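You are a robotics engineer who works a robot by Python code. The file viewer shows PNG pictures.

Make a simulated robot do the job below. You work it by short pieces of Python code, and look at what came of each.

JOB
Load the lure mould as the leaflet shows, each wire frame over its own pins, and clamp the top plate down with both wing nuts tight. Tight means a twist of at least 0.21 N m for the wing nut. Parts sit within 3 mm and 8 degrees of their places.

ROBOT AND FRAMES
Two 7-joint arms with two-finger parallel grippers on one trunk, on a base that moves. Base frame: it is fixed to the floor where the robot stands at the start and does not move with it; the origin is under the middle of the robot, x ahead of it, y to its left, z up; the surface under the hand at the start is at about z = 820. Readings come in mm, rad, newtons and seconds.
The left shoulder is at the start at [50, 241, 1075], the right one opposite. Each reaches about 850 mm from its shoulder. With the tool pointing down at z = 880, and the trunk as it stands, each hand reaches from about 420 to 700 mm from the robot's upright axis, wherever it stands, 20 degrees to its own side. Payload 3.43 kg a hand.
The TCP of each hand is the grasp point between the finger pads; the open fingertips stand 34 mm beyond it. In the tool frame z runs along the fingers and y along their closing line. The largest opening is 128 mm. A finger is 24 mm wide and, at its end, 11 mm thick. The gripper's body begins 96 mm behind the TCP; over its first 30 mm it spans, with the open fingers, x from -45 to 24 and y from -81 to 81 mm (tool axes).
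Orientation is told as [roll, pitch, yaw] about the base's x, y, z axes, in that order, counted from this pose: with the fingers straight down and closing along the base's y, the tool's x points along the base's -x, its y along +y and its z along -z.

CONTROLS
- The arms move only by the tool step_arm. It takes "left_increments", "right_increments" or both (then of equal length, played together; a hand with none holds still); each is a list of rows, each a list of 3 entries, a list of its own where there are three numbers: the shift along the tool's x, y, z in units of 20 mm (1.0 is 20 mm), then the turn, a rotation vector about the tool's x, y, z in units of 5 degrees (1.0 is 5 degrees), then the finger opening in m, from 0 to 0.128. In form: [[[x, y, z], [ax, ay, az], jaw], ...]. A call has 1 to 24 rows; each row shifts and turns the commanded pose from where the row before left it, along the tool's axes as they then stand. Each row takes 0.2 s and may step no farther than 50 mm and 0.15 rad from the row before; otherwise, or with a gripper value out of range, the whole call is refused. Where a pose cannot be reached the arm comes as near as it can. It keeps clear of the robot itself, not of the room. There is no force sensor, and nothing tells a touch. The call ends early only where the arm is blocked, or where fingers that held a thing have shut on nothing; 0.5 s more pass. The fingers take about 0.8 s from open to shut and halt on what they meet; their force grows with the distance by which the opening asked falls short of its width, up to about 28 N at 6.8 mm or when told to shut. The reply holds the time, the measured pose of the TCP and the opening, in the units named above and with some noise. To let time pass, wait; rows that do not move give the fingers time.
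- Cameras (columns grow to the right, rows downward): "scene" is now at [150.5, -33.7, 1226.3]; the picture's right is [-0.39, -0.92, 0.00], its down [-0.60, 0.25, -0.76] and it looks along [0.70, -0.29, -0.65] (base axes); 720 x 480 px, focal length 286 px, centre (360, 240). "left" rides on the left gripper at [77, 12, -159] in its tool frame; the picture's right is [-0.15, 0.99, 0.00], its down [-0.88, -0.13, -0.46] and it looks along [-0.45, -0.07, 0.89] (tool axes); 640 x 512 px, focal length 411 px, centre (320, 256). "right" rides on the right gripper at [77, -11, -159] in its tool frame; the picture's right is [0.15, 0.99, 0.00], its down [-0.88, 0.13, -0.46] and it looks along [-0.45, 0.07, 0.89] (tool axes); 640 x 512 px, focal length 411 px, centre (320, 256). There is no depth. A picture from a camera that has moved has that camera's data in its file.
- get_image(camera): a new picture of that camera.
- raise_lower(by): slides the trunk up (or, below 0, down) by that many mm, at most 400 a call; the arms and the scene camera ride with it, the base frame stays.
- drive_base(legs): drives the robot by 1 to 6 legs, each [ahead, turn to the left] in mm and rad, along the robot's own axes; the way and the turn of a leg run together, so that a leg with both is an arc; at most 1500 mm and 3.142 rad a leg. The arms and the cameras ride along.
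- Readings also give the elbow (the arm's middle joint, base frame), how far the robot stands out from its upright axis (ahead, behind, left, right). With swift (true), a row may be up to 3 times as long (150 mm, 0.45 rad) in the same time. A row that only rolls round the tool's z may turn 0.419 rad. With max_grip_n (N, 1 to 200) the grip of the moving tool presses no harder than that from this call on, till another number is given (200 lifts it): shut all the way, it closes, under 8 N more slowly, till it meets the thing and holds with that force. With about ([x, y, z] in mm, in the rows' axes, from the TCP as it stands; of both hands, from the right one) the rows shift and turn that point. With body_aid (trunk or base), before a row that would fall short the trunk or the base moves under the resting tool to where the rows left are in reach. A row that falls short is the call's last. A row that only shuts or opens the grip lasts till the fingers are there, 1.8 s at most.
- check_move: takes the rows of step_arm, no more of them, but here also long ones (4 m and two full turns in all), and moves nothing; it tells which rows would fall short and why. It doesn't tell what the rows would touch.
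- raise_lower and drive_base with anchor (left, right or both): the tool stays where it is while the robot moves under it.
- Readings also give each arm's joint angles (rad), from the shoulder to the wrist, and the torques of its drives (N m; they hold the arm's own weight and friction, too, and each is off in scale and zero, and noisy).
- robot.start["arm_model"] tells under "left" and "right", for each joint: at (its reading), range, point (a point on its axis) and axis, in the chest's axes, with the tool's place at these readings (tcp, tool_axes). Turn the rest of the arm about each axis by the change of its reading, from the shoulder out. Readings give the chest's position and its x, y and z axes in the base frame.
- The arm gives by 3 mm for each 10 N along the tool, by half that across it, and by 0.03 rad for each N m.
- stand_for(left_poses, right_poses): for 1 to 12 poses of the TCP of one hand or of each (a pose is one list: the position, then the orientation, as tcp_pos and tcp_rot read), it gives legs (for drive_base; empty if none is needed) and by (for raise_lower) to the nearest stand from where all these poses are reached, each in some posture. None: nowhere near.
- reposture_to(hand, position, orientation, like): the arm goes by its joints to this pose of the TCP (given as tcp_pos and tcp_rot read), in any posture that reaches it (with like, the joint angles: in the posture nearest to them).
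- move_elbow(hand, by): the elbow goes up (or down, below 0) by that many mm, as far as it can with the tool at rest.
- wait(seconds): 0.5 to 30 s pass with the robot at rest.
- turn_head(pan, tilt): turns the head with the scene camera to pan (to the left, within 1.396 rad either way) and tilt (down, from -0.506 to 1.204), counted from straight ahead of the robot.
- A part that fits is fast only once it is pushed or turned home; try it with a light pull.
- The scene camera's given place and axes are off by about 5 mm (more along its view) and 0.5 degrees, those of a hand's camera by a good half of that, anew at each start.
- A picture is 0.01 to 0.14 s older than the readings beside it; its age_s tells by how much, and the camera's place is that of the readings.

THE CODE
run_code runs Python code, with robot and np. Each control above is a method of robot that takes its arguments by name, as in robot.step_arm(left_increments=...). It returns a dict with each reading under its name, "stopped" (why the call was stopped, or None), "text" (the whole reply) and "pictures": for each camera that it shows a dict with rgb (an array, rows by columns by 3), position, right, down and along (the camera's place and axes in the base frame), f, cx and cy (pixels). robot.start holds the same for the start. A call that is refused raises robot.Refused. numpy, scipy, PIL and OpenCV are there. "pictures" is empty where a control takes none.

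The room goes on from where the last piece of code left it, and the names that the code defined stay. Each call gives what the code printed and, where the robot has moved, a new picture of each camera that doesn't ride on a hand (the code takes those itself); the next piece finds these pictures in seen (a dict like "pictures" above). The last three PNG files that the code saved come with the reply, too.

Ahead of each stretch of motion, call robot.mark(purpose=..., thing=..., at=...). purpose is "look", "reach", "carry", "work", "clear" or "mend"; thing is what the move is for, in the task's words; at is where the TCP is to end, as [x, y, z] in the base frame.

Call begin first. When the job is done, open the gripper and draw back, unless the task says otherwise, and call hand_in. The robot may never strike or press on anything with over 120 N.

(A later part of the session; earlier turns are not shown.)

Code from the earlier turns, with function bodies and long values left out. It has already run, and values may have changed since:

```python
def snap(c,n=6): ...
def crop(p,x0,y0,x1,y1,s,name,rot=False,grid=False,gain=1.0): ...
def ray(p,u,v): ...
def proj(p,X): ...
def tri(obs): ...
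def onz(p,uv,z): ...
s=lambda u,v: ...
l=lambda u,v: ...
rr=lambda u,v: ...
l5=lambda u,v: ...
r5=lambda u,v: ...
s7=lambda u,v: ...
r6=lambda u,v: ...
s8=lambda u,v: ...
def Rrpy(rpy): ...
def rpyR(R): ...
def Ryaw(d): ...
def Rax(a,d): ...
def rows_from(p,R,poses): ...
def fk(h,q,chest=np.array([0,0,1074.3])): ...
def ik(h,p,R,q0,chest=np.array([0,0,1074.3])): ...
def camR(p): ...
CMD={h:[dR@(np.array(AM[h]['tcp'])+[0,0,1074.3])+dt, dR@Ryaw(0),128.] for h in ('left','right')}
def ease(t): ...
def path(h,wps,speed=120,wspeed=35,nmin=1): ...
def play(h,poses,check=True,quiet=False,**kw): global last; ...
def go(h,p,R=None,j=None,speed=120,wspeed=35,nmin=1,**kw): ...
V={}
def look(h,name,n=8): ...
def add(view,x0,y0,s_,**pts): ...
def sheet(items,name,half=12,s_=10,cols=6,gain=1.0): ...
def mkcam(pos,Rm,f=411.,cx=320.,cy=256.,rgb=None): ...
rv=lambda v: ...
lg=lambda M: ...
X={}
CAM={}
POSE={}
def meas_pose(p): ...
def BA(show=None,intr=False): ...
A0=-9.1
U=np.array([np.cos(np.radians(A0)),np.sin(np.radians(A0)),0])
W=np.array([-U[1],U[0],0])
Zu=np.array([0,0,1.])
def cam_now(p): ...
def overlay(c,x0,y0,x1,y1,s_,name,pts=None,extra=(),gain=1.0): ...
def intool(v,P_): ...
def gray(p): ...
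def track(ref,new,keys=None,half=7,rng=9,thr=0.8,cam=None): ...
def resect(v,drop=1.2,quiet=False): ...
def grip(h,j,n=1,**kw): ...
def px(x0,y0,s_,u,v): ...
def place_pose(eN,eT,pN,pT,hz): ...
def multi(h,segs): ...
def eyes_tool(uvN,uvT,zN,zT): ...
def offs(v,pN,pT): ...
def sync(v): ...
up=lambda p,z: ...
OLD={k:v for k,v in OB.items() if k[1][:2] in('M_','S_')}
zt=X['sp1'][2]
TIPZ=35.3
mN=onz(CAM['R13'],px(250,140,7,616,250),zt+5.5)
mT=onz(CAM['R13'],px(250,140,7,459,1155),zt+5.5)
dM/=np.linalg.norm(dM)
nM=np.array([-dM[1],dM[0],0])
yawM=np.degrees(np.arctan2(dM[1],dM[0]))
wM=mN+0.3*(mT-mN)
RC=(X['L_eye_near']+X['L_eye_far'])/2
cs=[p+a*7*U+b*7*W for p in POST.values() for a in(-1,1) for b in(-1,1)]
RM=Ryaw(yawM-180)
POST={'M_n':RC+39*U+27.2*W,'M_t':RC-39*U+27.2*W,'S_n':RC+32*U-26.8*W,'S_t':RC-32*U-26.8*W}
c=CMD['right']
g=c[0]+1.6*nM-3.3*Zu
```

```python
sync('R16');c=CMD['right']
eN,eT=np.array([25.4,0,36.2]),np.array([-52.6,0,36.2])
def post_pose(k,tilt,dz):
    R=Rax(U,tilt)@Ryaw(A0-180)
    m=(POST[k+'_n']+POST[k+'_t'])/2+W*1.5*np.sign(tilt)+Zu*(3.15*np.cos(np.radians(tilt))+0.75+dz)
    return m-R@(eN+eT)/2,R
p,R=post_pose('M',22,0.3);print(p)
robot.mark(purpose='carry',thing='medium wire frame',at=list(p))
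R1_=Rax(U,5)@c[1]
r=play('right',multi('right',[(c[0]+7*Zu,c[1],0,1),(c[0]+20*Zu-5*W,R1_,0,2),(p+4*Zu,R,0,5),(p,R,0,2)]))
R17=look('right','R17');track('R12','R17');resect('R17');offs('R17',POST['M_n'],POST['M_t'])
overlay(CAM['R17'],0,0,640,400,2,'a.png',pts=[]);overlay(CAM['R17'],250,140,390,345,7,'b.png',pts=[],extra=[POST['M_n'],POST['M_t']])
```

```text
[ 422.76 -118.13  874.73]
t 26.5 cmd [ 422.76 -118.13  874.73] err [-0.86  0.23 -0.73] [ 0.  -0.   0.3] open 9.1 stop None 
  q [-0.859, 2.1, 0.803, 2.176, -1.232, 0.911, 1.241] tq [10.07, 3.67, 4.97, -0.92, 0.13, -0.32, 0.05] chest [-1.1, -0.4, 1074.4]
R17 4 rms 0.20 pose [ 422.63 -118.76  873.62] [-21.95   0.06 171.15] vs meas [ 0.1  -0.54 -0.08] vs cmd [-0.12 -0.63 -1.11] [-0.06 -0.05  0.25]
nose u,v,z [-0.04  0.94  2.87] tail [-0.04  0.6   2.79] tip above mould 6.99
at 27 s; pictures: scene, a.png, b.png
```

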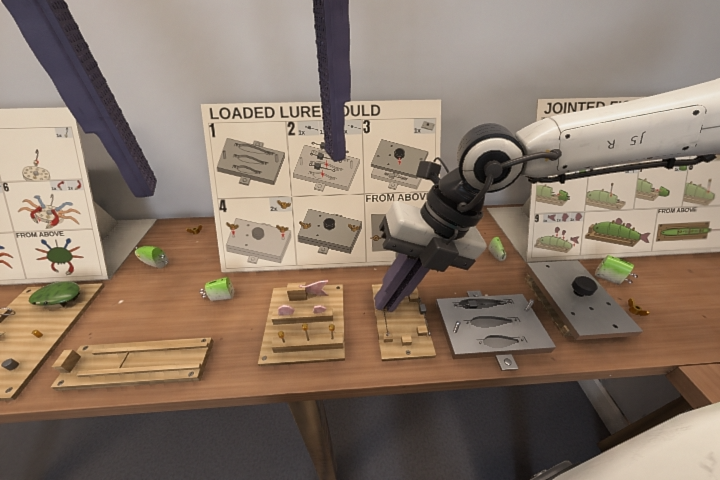

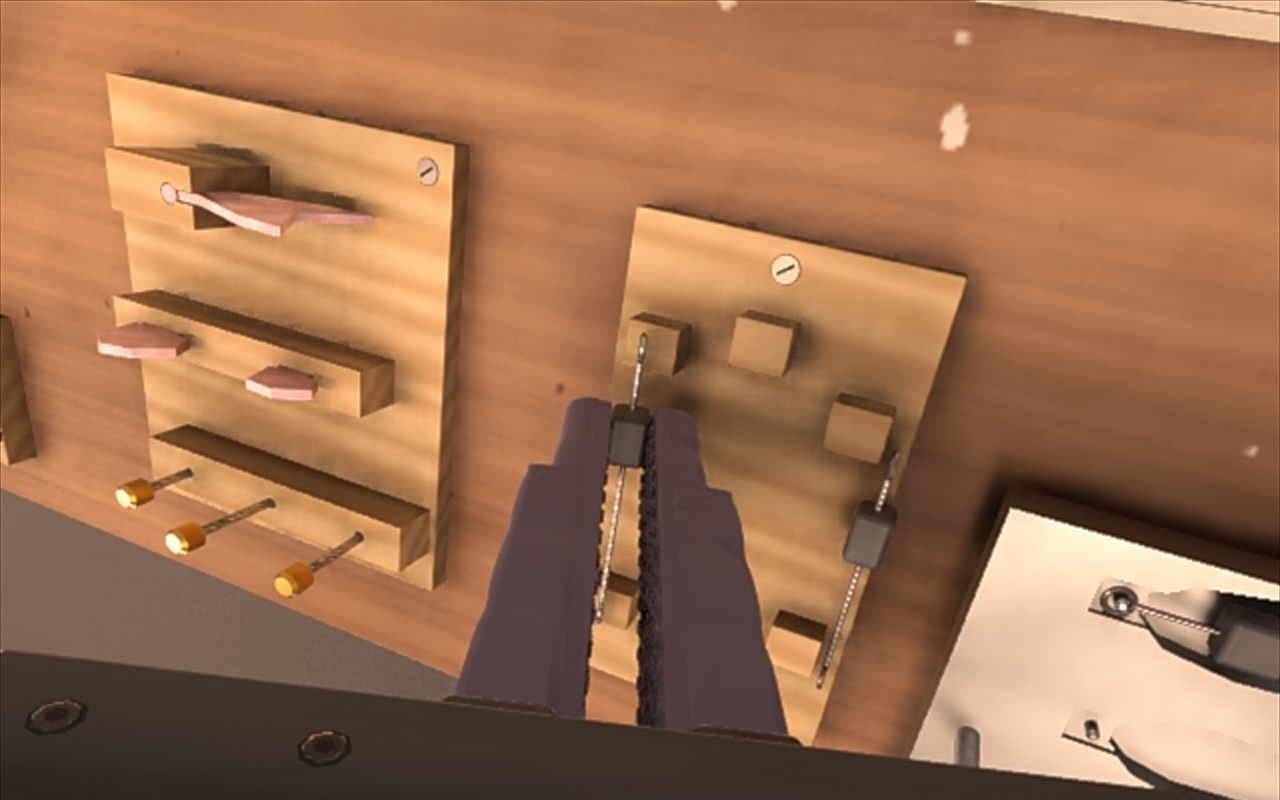

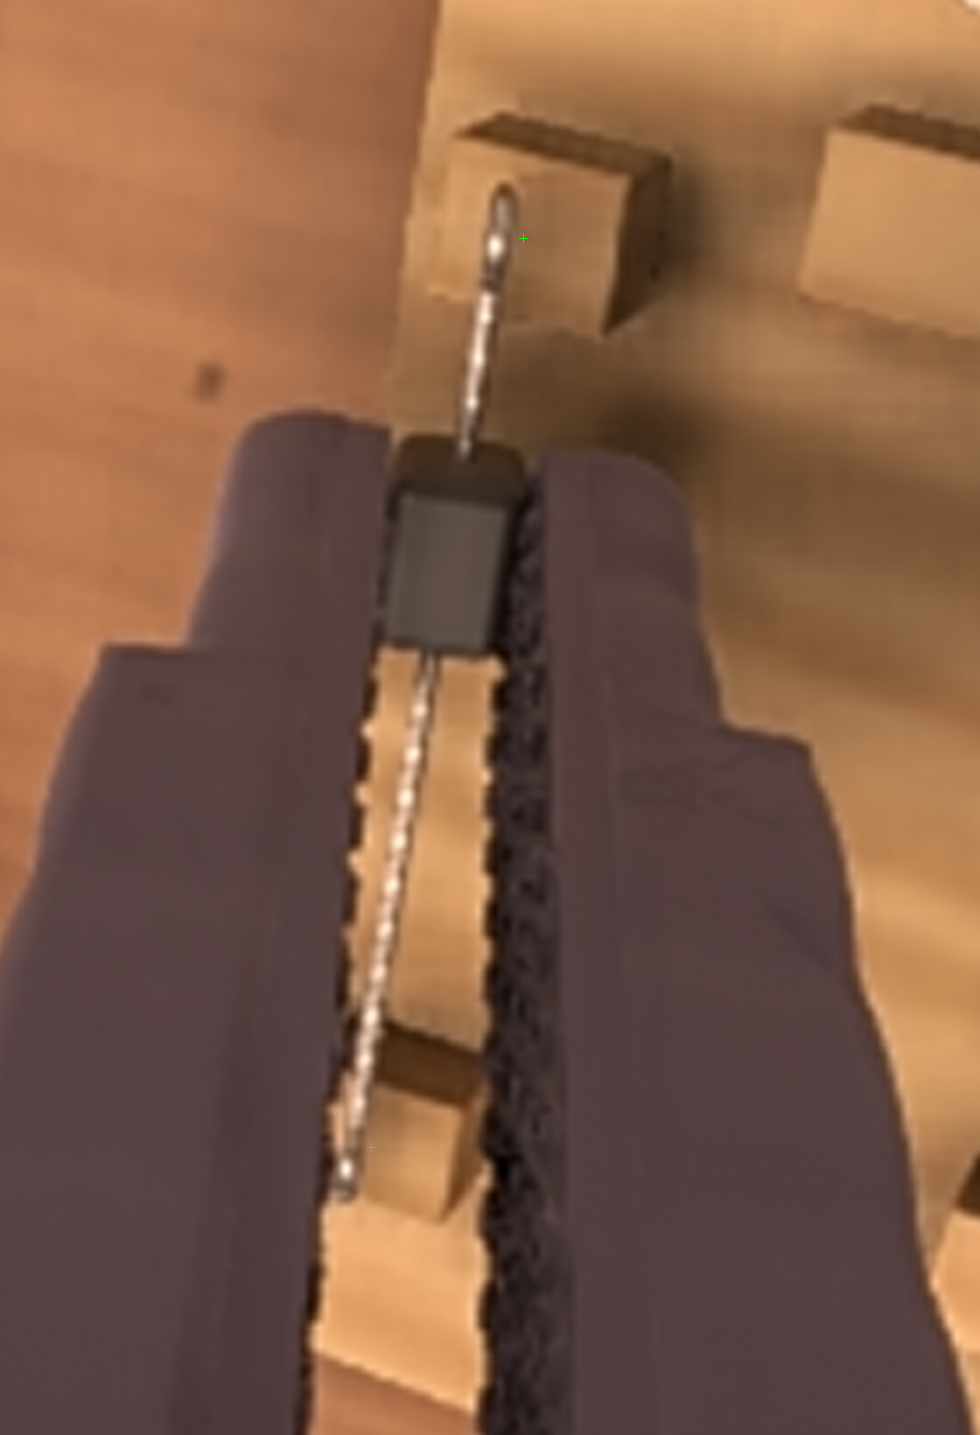

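```python
c=CMD['right']
robot.mark(purpose='work',thing='medium wire frame',at=list(c[0]))
r=play('right',[(c[0],c[1],j) for j in (14,18,22)],check=False)
R18=look('right','R18');track('R17','R18');resect('R18')
overlay(CAM['R18'],250,140,390,345,7,'b.png',pts=[],extra=[POST['M_n'],POST['M_t']])
```

```text
t 27.7 cmd [ 422.76 -118.13  874.73] err [-0.36  0.83 -1.53] [0.02 0.11 0.3 ] open 22.2 stop None 
  q [-0.86, 2.1, 0.801, 2.176, -1.234, 0.909, 1.243] tq [10.86, 3.5, 5.44, -1.14, 0.06, -0.44, 0.01] chest [-0.9, -0.4, 1074.3]
R18 4 rms 0.24 pose [ 422.5  -118.85  872.2 ] [-21.95  -0.02 171.14] vs meas [-0.02 -0.79 -0.05] vs cmd [-0.25 -0.72 -2.53] [-0.04  0.03  0.24]
at 28 s; pictures: scene, b.png
```

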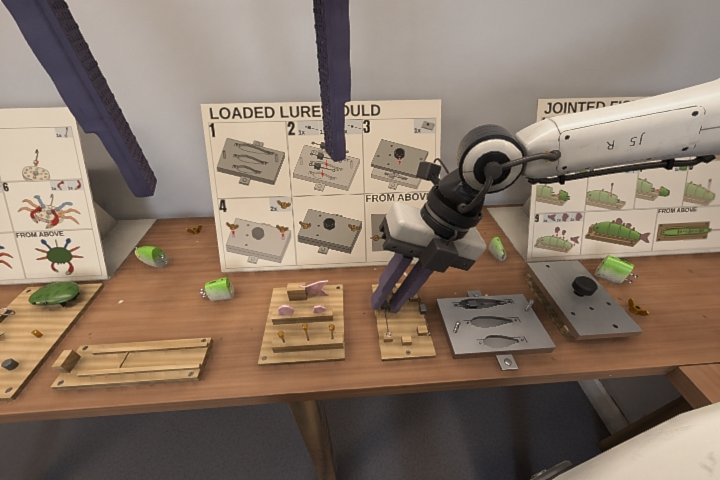

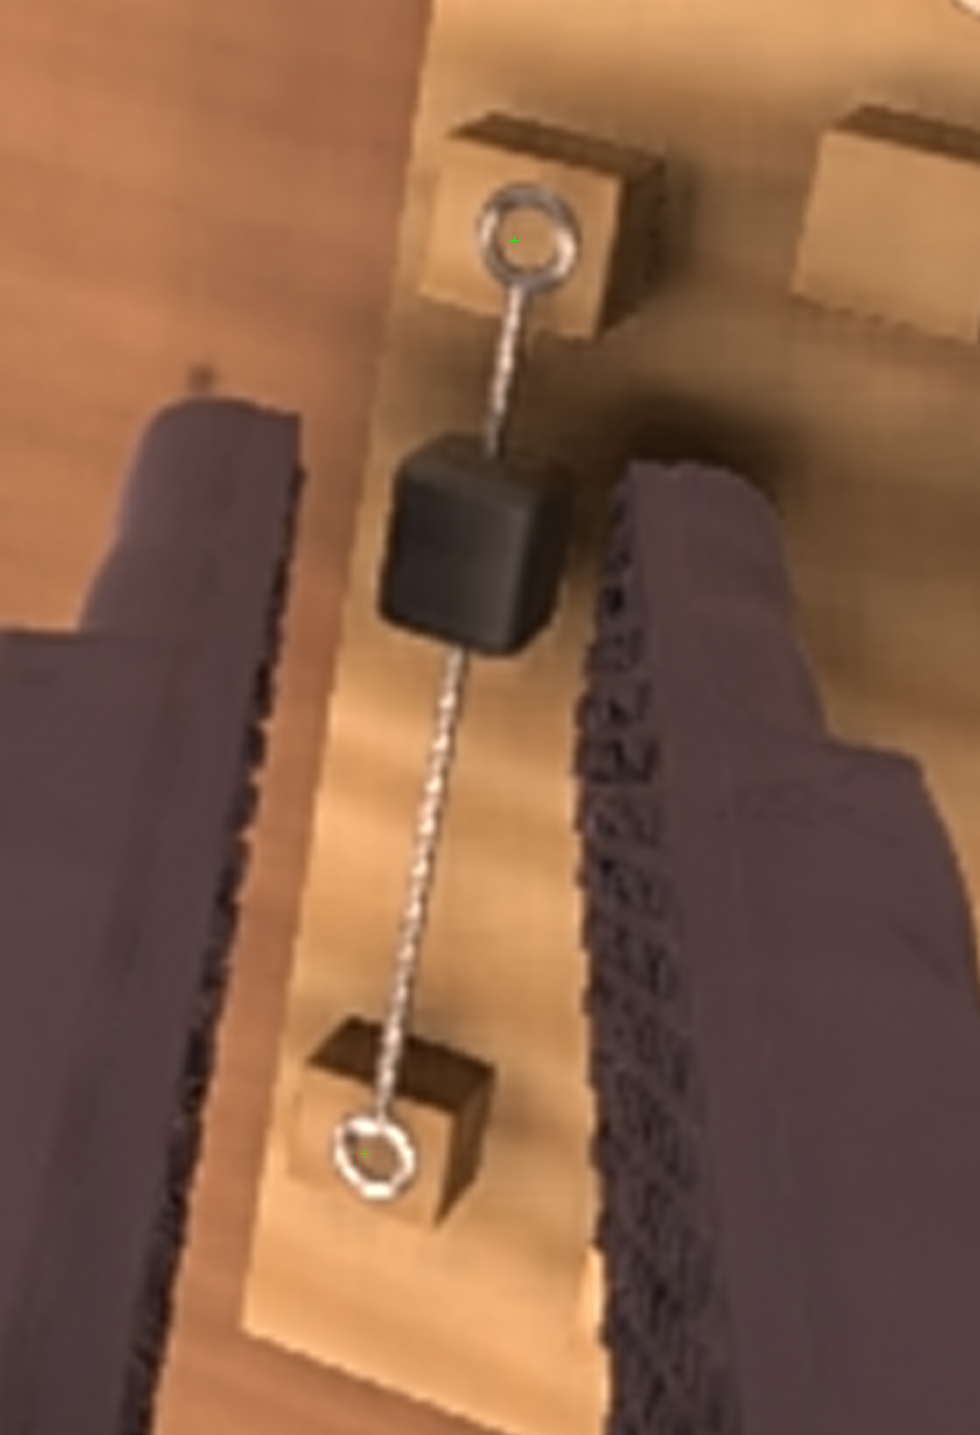

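```python
mN=onz(CAM['R18'],px(250,140,7,527,238),838.1);mT=onz(CAM['R18'],px(250,140,7,374,1156),838.1)
print(mN-POST['M_n'],mT-POST['M_t'],np.linalg.norm(mN-mT))
dM=mN-mT;dM/=np.linalg.norm(dM);yawM=np.degrees(np.arctan2(dM[1],dM[0]));wM=mN+0.3*(mT-mN)
sync('R18')
g=wM-2.5*dM+34.8*Zu
robot.mark(purpose='reach',thing='medium wire frame',at=list(g))
r=play('right',multi('right',[(g,Ryaw(yawM-180),22,5)]))
R19=look('right','R19');track('R12','R19');resect('R19');t=[intool('R19',q) for q in (mN,mT,wM)];print(t)
overlay(CAM['R19'],250,140,390,345,7,'a.png',pts=[],extra=[mN,mT])
if abs(t[2][1])<1.5 and 33.9<t[2][2]<36.3:
    r=grip('right',0,max_grip_n=10)
    R20=look('right','R20');track('R12','R20');resect('R20');print([intool('R20',q) for q in (mN,mT,wM)])
    overlay(CAM['R20'],250,140,390,345,7,'b.png',pts=[],extra=[mN,mT])
```

```text
[ 0.42 -1.32  0.9 ] [ 0.46 -1.32  0.9 ] 77.9587646627821
t 29.1 cmd [ 424.6  -107.46  872.9 ] err [-0.8   0.96  2.2 ] [-0.05 -0.28 -0.16] open 22.2 stop None 
  q [-0.852, 2.512, 0.824, 2.035, -1.143, 1.115, 1.424] tq [12.04, 1.46, 5.31, -2.38, 0.09, -0.12, 0.01] chest [-0.9, -0.3, 1074.3]
R19 5 rms 0.31 pose [ 423.5  -106.43  875.23] [  0.02   0.22 170.7 ] vs meas [-0.25 -0.32  0.05] vs cmd [-1.1   1.03  2.33] [-0.06 -0.21 -0.2 ]
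[array([27.  ,  0.74, 37.23]), array([-50.96,   1.01,  36.93]), array([ 3.61,  0.82, 37.14])]
at 29 s; pictures: scene, a.png
```

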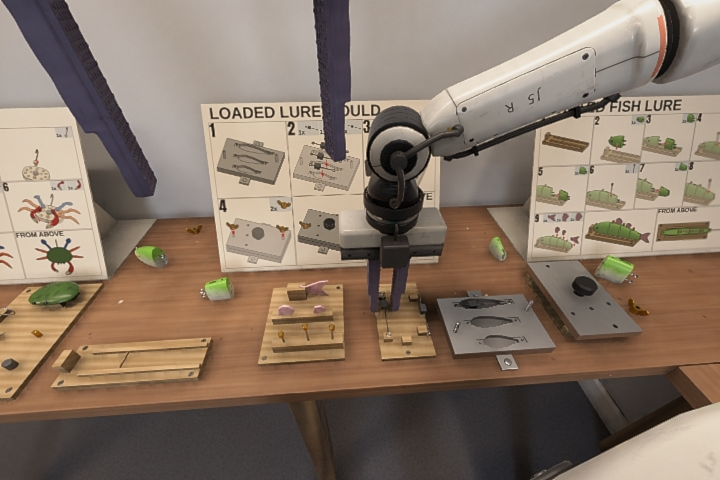

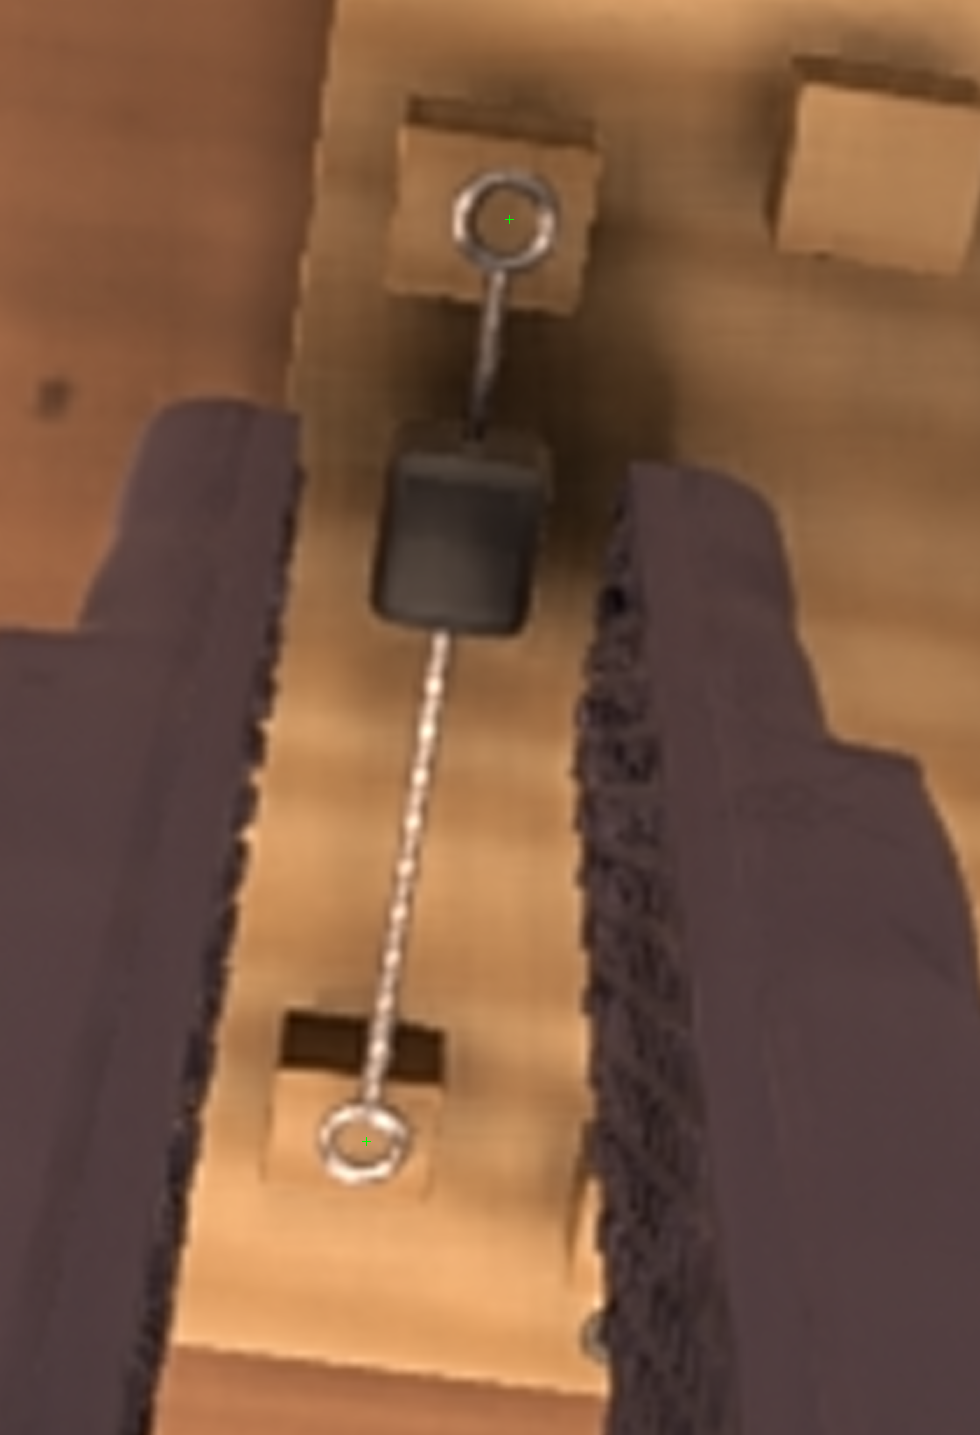

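```python
OFF={'right':np.array([0.16,-1.05,-0.31])-np.array([-0.15,-0.3,1.0]),'left':np.zeros(3)}
def sync(v):
    h=V[v]['hand'];OFF[h]=OFF[h]+POSE[v][0]-CMD[h][0];CMD[h][0]=POSE[v][0].copy();CMD[h][1]=POSE[v][1].copy()
def unsync(h,f=1.0):
    CMD[h][0]=CMD[h][0]-f*OFF[h];OFF[h]=OFF[h]*(1-f)
sync('R19')
mN=onz(CAM['R19'],px(250,140,7,505,221),838.1);mT=onz(CAM['R19'],px(250,140,7,364,1143),838.1);wM=mN+0.3*(mT-mN)
g=wM-3*dM+34.8*Zu
r=play('right',multi('right',[(g,CMD['right'][1],22,2),(g,CMD['right'][1],0,1)]),max_grip_n=10)
R20=look('right','R20');track('R12','R20');resect('R20');t=[intool('R20',q) for q in (mN,mT,wM)];print(t)
overlay(CAM['R20'],250,140,390,345,7,'b.png',pts=[],extra=[mN,mT])
```

```text
t 31.1 cmd [ 423.95 -107.13  872.9 ] err [ 1.05 -0.57 -1.9 ] [0.14 0.02 0.05] open 11.2 stop None 
  q [-0.855, 2.506, 0.819, 2.033, -1.148, 1.11, 1.419] tq [12.84, 1.68, 4.85, -1.94, 0.06, -0.07, 0.04] chest [-0.9, -0.4, 1074.3]
R20 5 rms 0.19 pose [ 425.06 -108.26  871.94] [ -0.1    0.13 170.71] vs meas [-0.   -0.86 -0.28] vs cmd [ 1.11 -1.13 -0.96] [0.13 0.06 0.02]
[array([25.04, -1.01, 33.9 ]), array([-52.96,  -0.62,  33.72]), array([ 1.64, -0.89, 33.85])]
at 31 s; pictures: scene, b.png
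```

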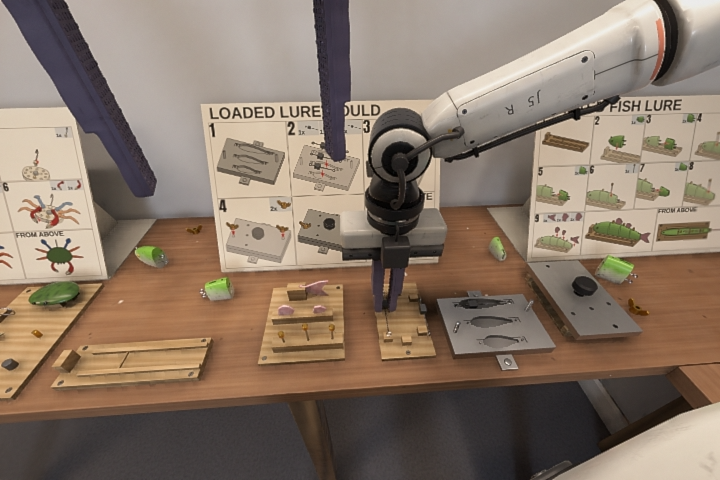

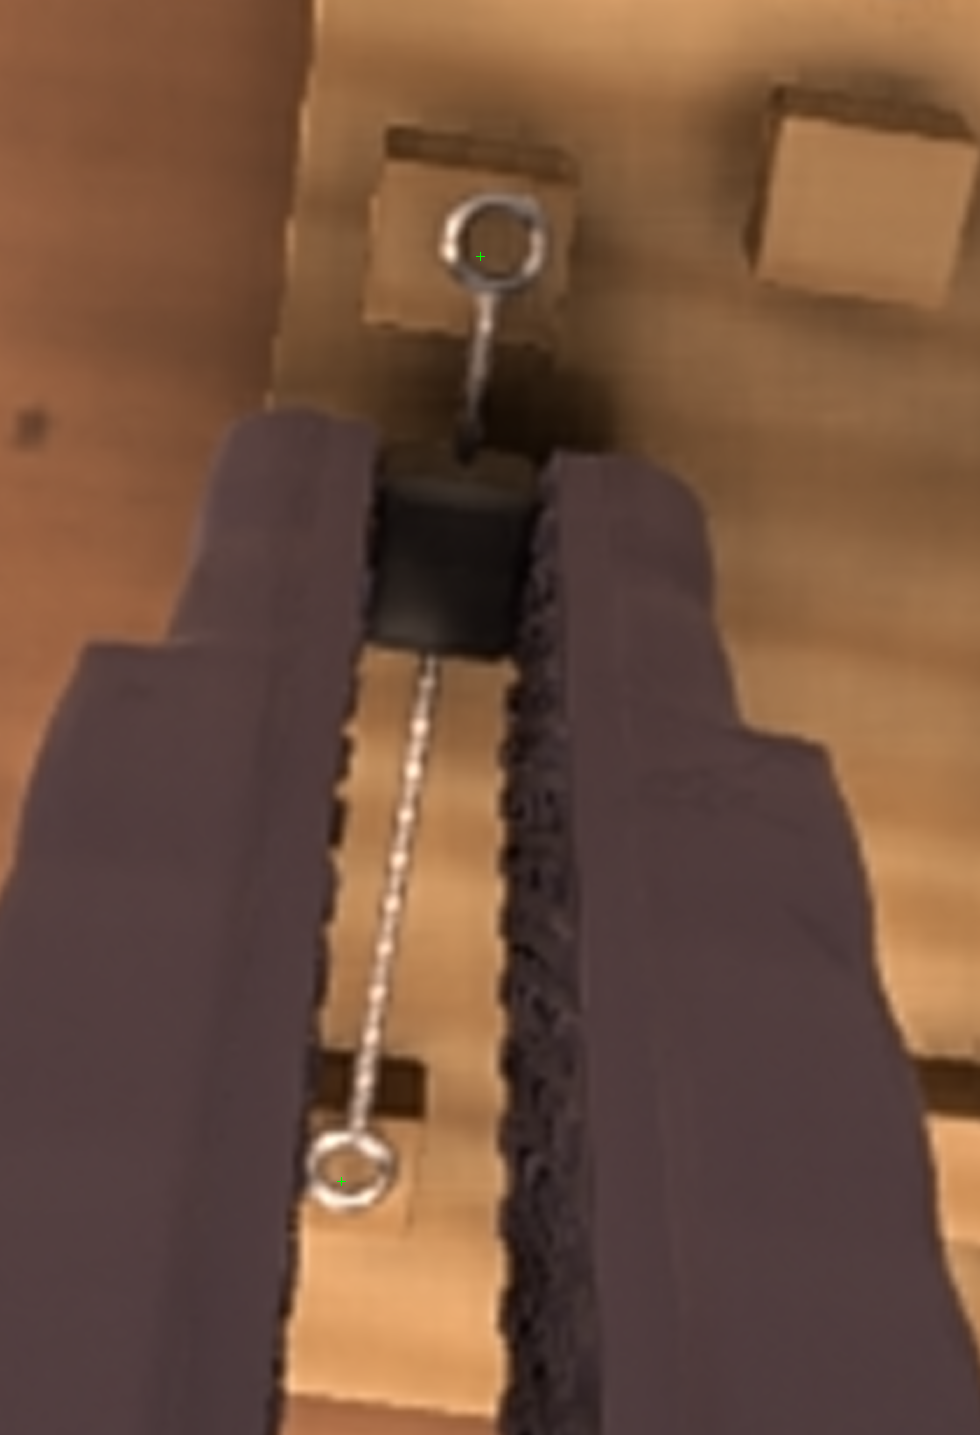

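```python
from scipy.interpolate import PchipInterpolator
def arc_path(h,p1,R1,j,ztop,n,lift=0.22,drop=0.25,dyaw=None):
    """rise, travel and sink in one flowing move"""
    p0,R0,_=CMD[h];p1=np.array(p1,float);out=[]
    zf=PchipInterpolator([-.04,lift+.08,1-drop-.05,1.03],[p0[2],ztop,ztop,p1[2]])
    w=lg(R1@R0.T) if dyaw is None else None
    for i in range(1,n+1):
        t=i/n;f=ease(np.clip((t-lift*.45)/(1-drop*.45-lift*.45),0,1))
        p=p0+(p1-p0)*f;p[2]=zf(t) if i<n else p1[2]
        if dyaw is None: R=rv(w*f)@R0
        else: R=rv(lg(R1@(Rax(Zu,dyaw)@R0).T)*f)@Rax(Zu,dyaw*f)@R0
        out.append((p,R,j))
    return out
eN,eT=eyes_tool(px(250,140,7,495,244),px(250,140,7,350,1169),34.0,33.85);print(eN,eT,np.linalg.norm(eN-eT))
unsync('right')
p,R,yaw=place_pose(eN,eT,X['pinM_l'],X['pinM_r'],6);print(p,yaw)
robot.mark(purpose='carry',thing='medium wire frame',at=list(p-[0,0,5]))
ps=arc_path('right',p,R,0,907,21)
print([round(np.linalg.norm(r_[1])*5,1) for r_ in rows_from(*CMD['right'][:2],ps)])
r=play('right',ps)
R21=look('right','R21');track('R7','R21',keys=['mould','sp','tab','rack','stud','pinS']);resect('R21');offs('R21',X['pinM_l'],X['pinM_r'])
overlay(CAM['R21'],0,0,640,400,2,'a.png',pts=[]);overlay(CAM['R21'],250,140,390,345,7,'b.png',pts=['pinM_l','pinM_r'])
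```

```text
[25.99 -0.12 34.  ] [-51.82  -0.07  33.85] 77.80383857382128
[ 362.46 -252.28  875.09] -99.15103458187923
[np.float64(0.0), np.float64(0.0), np.float64(0.8), np.float64(2.6), np.float64(4.1), np.float64(5.3), np.float64(6.4), np.float64(7.2), np.float64(7.7), np.float64(8.1), np.float64(8.2), np.float64(8.0), np.float64(7.6), np.float64(7.0), np.float64(6.1), np.float64(5.0), np.float64(3.7), np.float64(2.1), np.float64(0.4), np.float64(0.0), np.float64(0.0)]
t 35.7 cmd [ 362.46 -252.28  875.09] err [ 0.44 -0.02 -0.59] [0.25 0.13 0.09] open 11.2 stop None 
  q [-0.698, 1.806, 0.773, 2.337, -1.395, 1.489, -0.318] tq [7.58, 5.02, 4.66, -0.65, -0.04, -0.16, 0.05] chest [-0.8, -0.3, 1074.2]
R21 11 rms 0.27 pose [ 363.04 -252.2   875.13] [ -0.27   0.19 -99.11] vs meas [-0.17 -0.08  0.56] vs cmd [0.58 0.08 0.04] [0.23 0.24 0.04]
nose u,v,z [0.38 0.15 6.07] tail [0.44 0.41 5.93] tip above mould 6.04
at 36 s; pictures: scene, a.png, b.png
```

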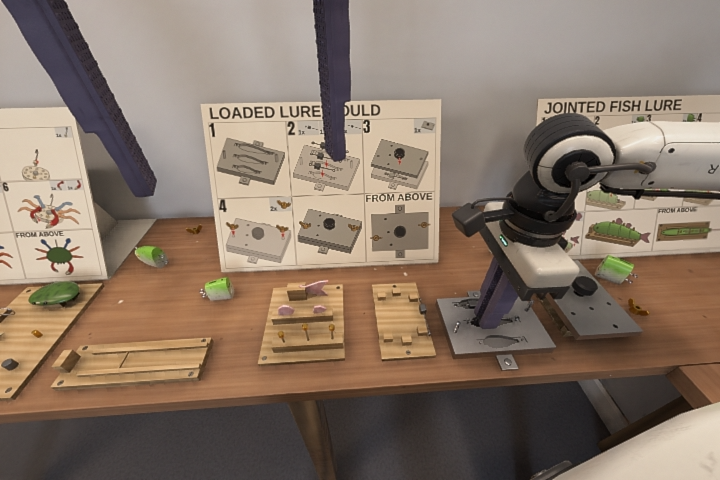

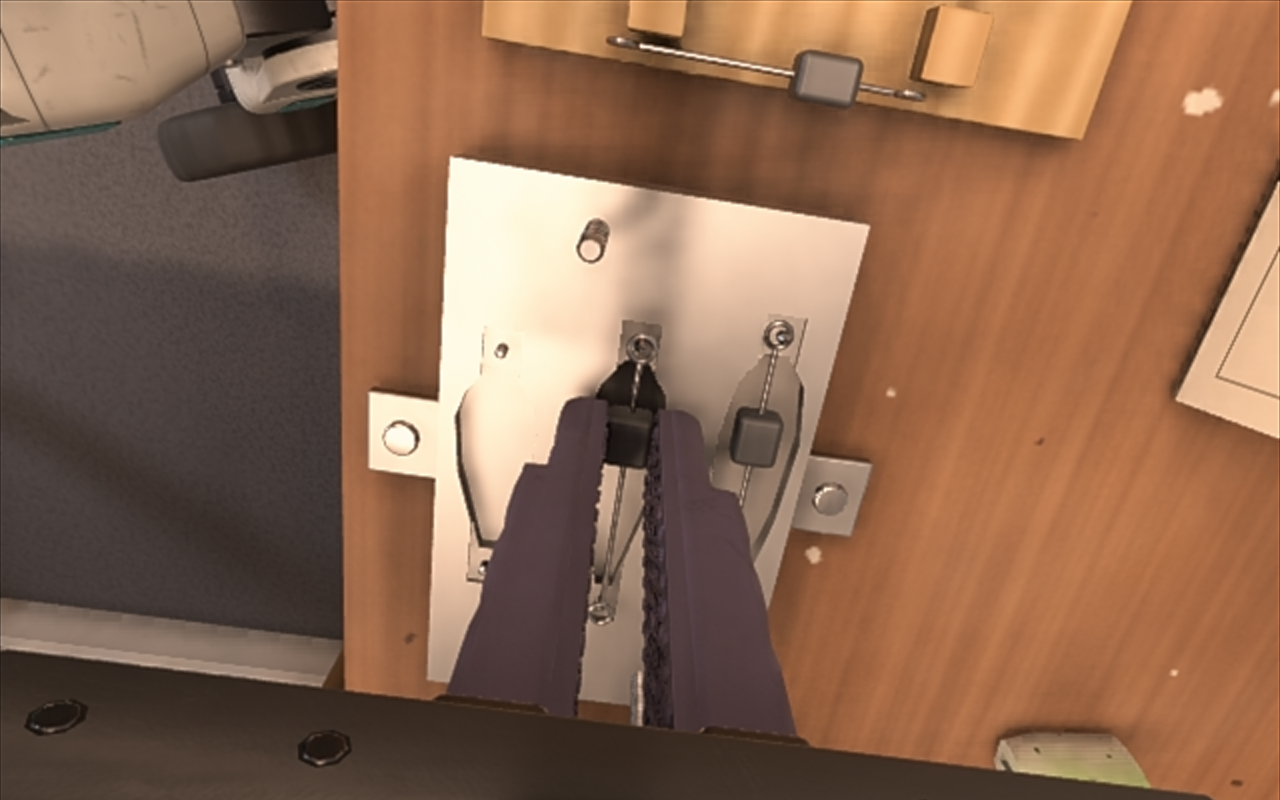

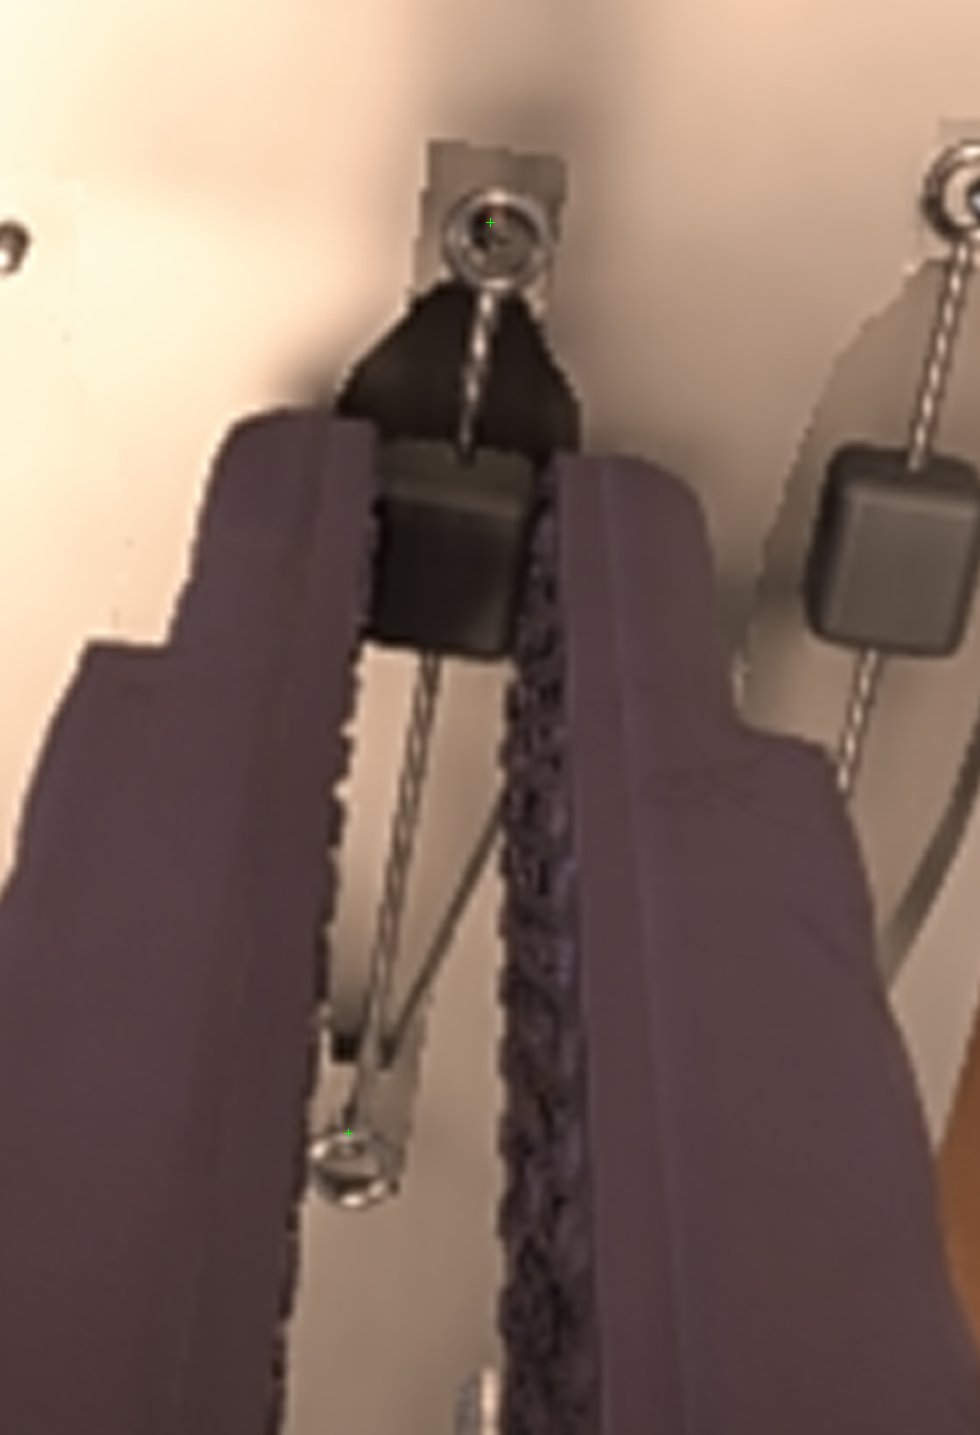

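```python
eN,eT=eyes_tool(px(250,140,7,496,241),px(250,140,7,350,1166),34.0,33.85)
sync('R21');unsync('right',0.35)
p,R,yaw=place_pose(eN,eT,X['pinM_l'],X['pinM_r'],2.0)
r=go('right',p,R,nmin=3)
KM=['mould','sp','tab','rack','stud','pinS']
R22=look('right','R22');track('R21','R22',keys=KM);resect('R22');offs('R22',X['pinM_l'],X['pinM_r'])
overlay(CAM['R22'],250,140,390,345,7,'b.png',pts=['pinM_l','pinM_r'])
```

```text
t 36.6 cmd [ 362.41 -252.53  871.09] err [0.19 0.53 0.81] [ 0.2   0.14 -0.2 ] open 11.2 stop None 
  q [-0.703, 1.805, 0.766, 2.34, -1.405, 1.48, -0.314] tq [7.46, 4.73, 4.98, -0.79, -0.03, -0.18, 0.03] chest [-0.9, -0.4, 1074.2]
R22 11 rms 0.37 pose [ 362.83 -252.11  871.66] [ -0.25   0.15 -99.13] vs meas [-0.02  0.57 -0.04] vs cmd [0.43 0.41 0.57] [ 0.19  0.22 -0.04]
nose u,v,z [0.22 0.4  2.58] tail [0.18 0.74 2.5 ] tip above mould 2.57
at 37 s; pictures: scene, b.png
```

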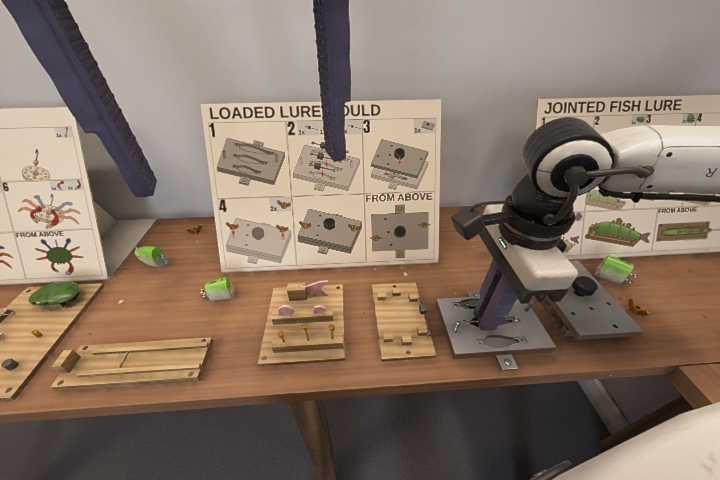

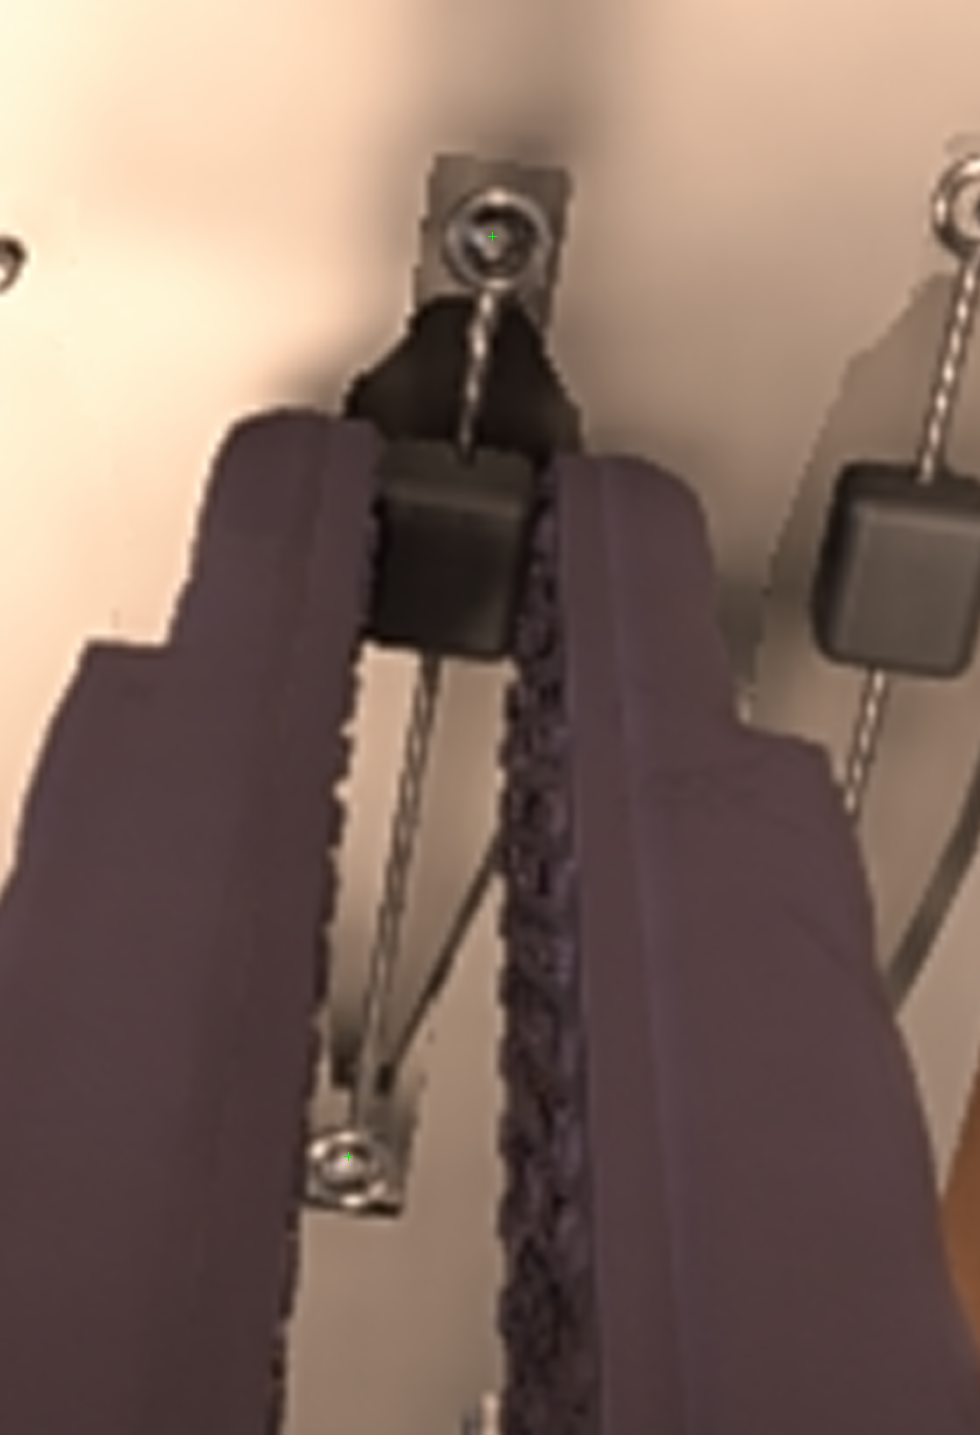

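```python
r=go('right',CMD['right'][0]-0.1*U-0.3*W-1.7*Zu)
R23=look('right','R23');track('R21','R23',keys=KM);resect('R23');a,b=offs('R23',X['pinM_l'],X['pinM_r'])
overlay(CAM['R23'],250,140,390,345,7,'a.png',pts=[])
if max(np.linalg.norm(a[:2]),np.linalg.norm(b[:2]))<0.9 and a[2]<1.8:
    robot.mark(purpose='clear',thing='medium wire frame',at=list(CMD['right'][0]+[0,0,30]))
    r=grip('right',20)
    R24=look('right','R24');track('R21','R24',keys=KM);resect('R24')
    overlay(CAM['R24'],250,140,390,345,7,'b.png',pts=[])
```

```text
t 37.0 cmd [ 362.26 -252.81  869.39] err [0.54 0.51 0.71] [ 0.3   0.07 -0.2 ] open 11.2 stop None 
  q [-0.705, 1.801, 0.764, 2.342, -1.41, 1.478, -0.316] tq [7.4, 5.19, 3.76, -0.93, -0.26, 0.47, 0.0] chest [-0.9, -0.2, 1074.3]
R23 11 rms 0.29 pose [ 362.77 -252.15  870.6 ] [ -0.17   0.26 -99.14] vs meas [0.29 0.3  0.37] vs cmd [0.51 0.66 1.21] [ 0.28  0.13 -0.04]
nose u,v,z [0.22 0.41 1.57] tail [0.16 0.75 1.34] tip above mould 1.51
t 37.8 cmd [ 362.26 -252.81  869.39] err [0.44 0.61 0.61] [-0.17  0.03 -0.03] open 20.2 stop None 
  q [-0.707, 1.812, 0.763, 2.342, -1.41, 1.478, -0.309] tq [7.35, 4.59, 4.27, -0.83, 0.03, -0.07, -0.02] chest [-1.0, -0.3, 1074.2]
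R24 10 rms 0.28 pose [ 362.65 -252.18  870.46] [ -0.06  -0.15 -99.08] vs meas [-0.26  0.73  0.  ] vs cmd [0.39 0.63 1.07] [-0.14  0.08  0.01]
at 38 s; pictures: scene, a.png, b.png
```

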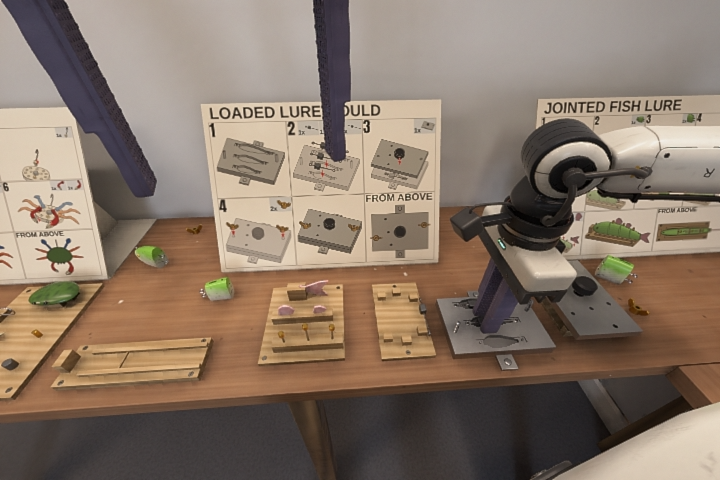

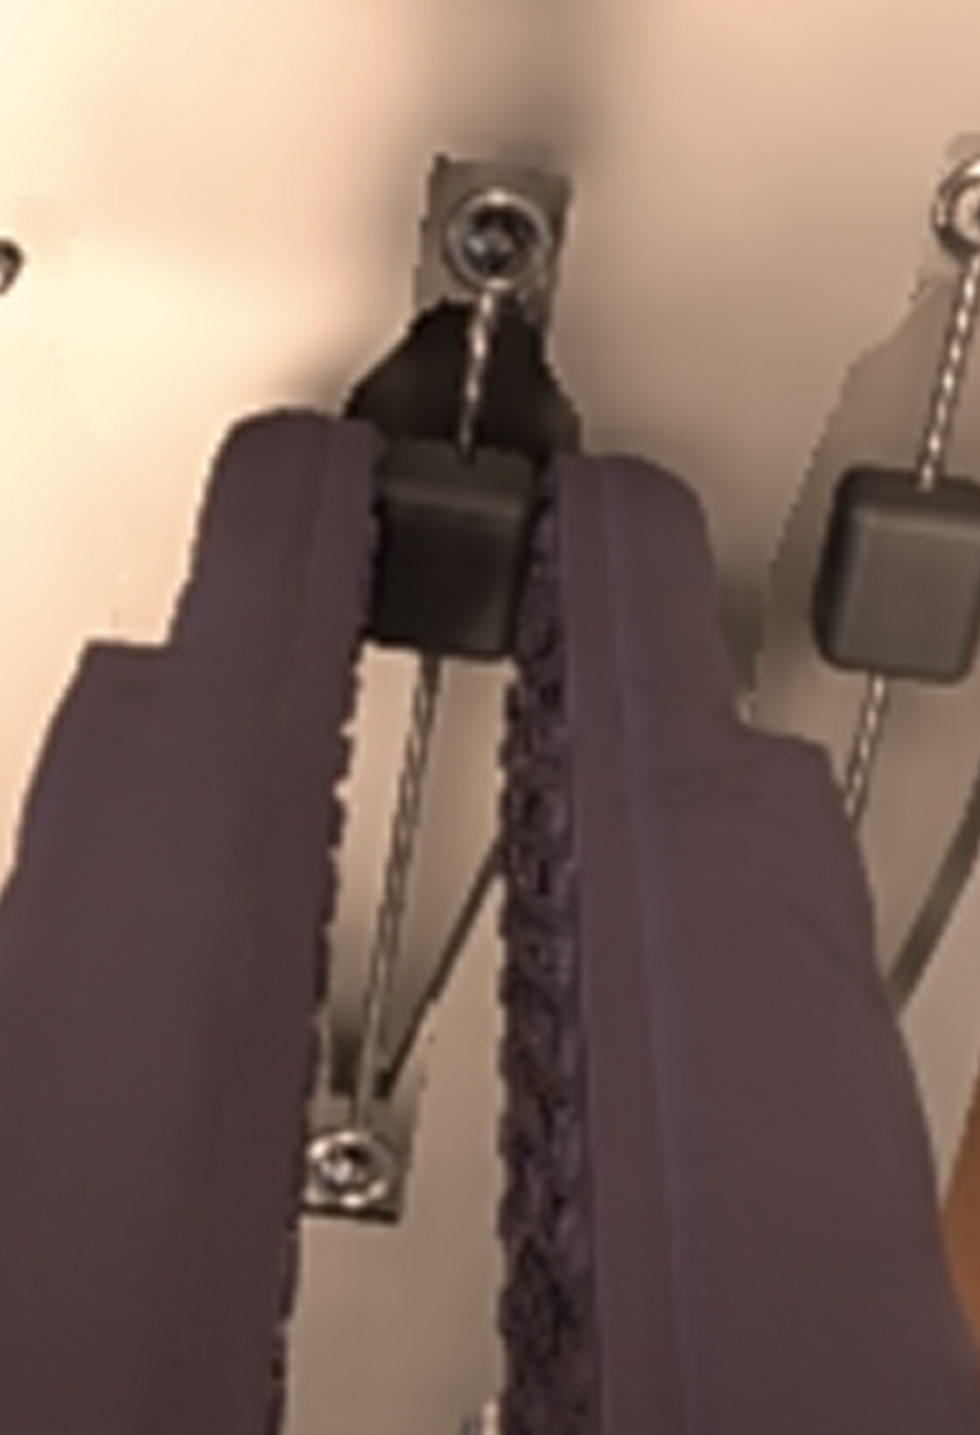

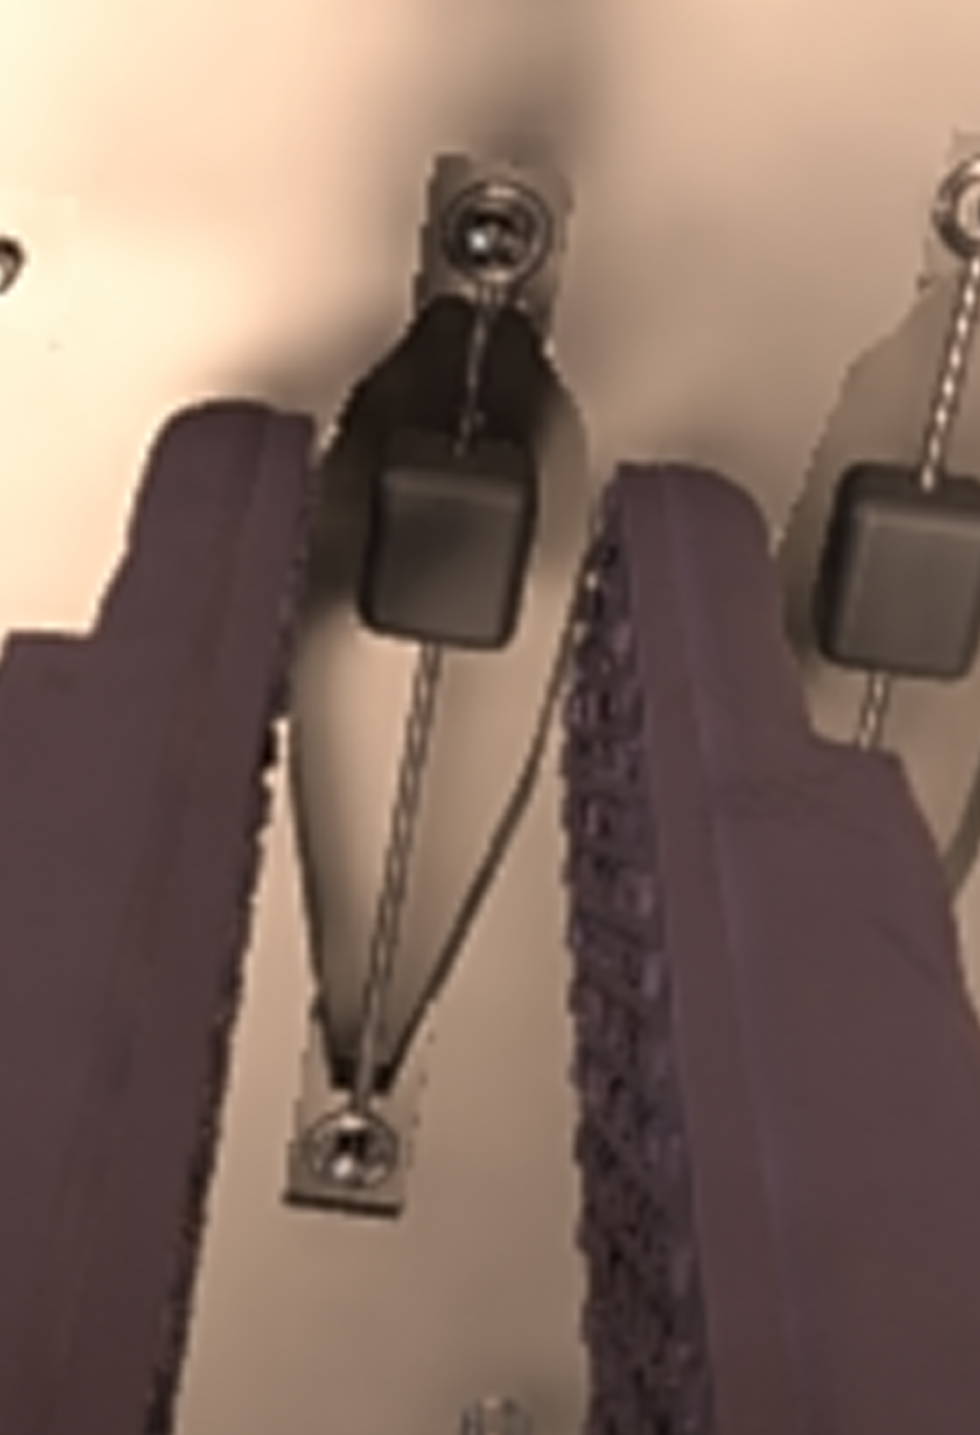

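```python
zs=827.1+5.5
sT=onz(CAM['R21'],px(0,0,2,623,41.5),zs);sN=onz(CAM['R21'],px(0,0,2,909.5,95),zs)
print(sN,sT,np.linalg.norm(sN-sT),onz(CAM['R7'],OLD[('R7','S_eye_far')],zs),onz(CAM['R7'],OLD[('R7','S_eye_near')],zs),onz(CAM['R7'],OLD[('R7','S_wt_top')],zs+5.5))
dS=sN-sT;dS/=np.linalg.norm(dS);yawS=np.degrees(np.arctan2(dS[1],dS[0]));wS=sN+0.3*(sT-sN);print(wS,yawS)
unsync('right')
g=wS-2.5*dS+35.3*Zu
robot.mark(purpose='reach',thing='short wire frame',at=list(g))
r=play('right',arc_path('right',g,Ryaw(yawS-180),20,903,17,lift=.3,drop=.3))
R25=look('right','R25');track('R12','R25');resect('R25');t=[intool('R25',q) for q in (sN,sT,wS)];print(t)
overlay(CAM['R25'],0,0,640,400,2,'a.png',pts=[]);overlay(CAM['R25'],250,140,390,345,7,'b.png',pts=[],extra=[sN,sT])
```

```text
[ 426.72 -171.59  832.6 ] [ 363.31 -160.84  832.6 ] 64.31738265548746 [ 426.45 -171.54  832.6 ] [ 362.9  -160.84  832.6 ] [ 407.5 -168.2  838.1]
[ 407.7  -168.36  832.6 ] -9.625591155754798
Traceback (most recent call last):
  File "code36", line 9, in <module>
    r=play('right',arc_path('right',g,Ryaw(yawS-180),20,903,17,lift=.3,drop=.3))
  File "code9", line 42, in play
    r=robot.step_arm(**{h+'_increments':rows},**kw);last=r
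Refused: row 7 steps farther than a row can; nothing moved
at 38 s; pictures: scene
```

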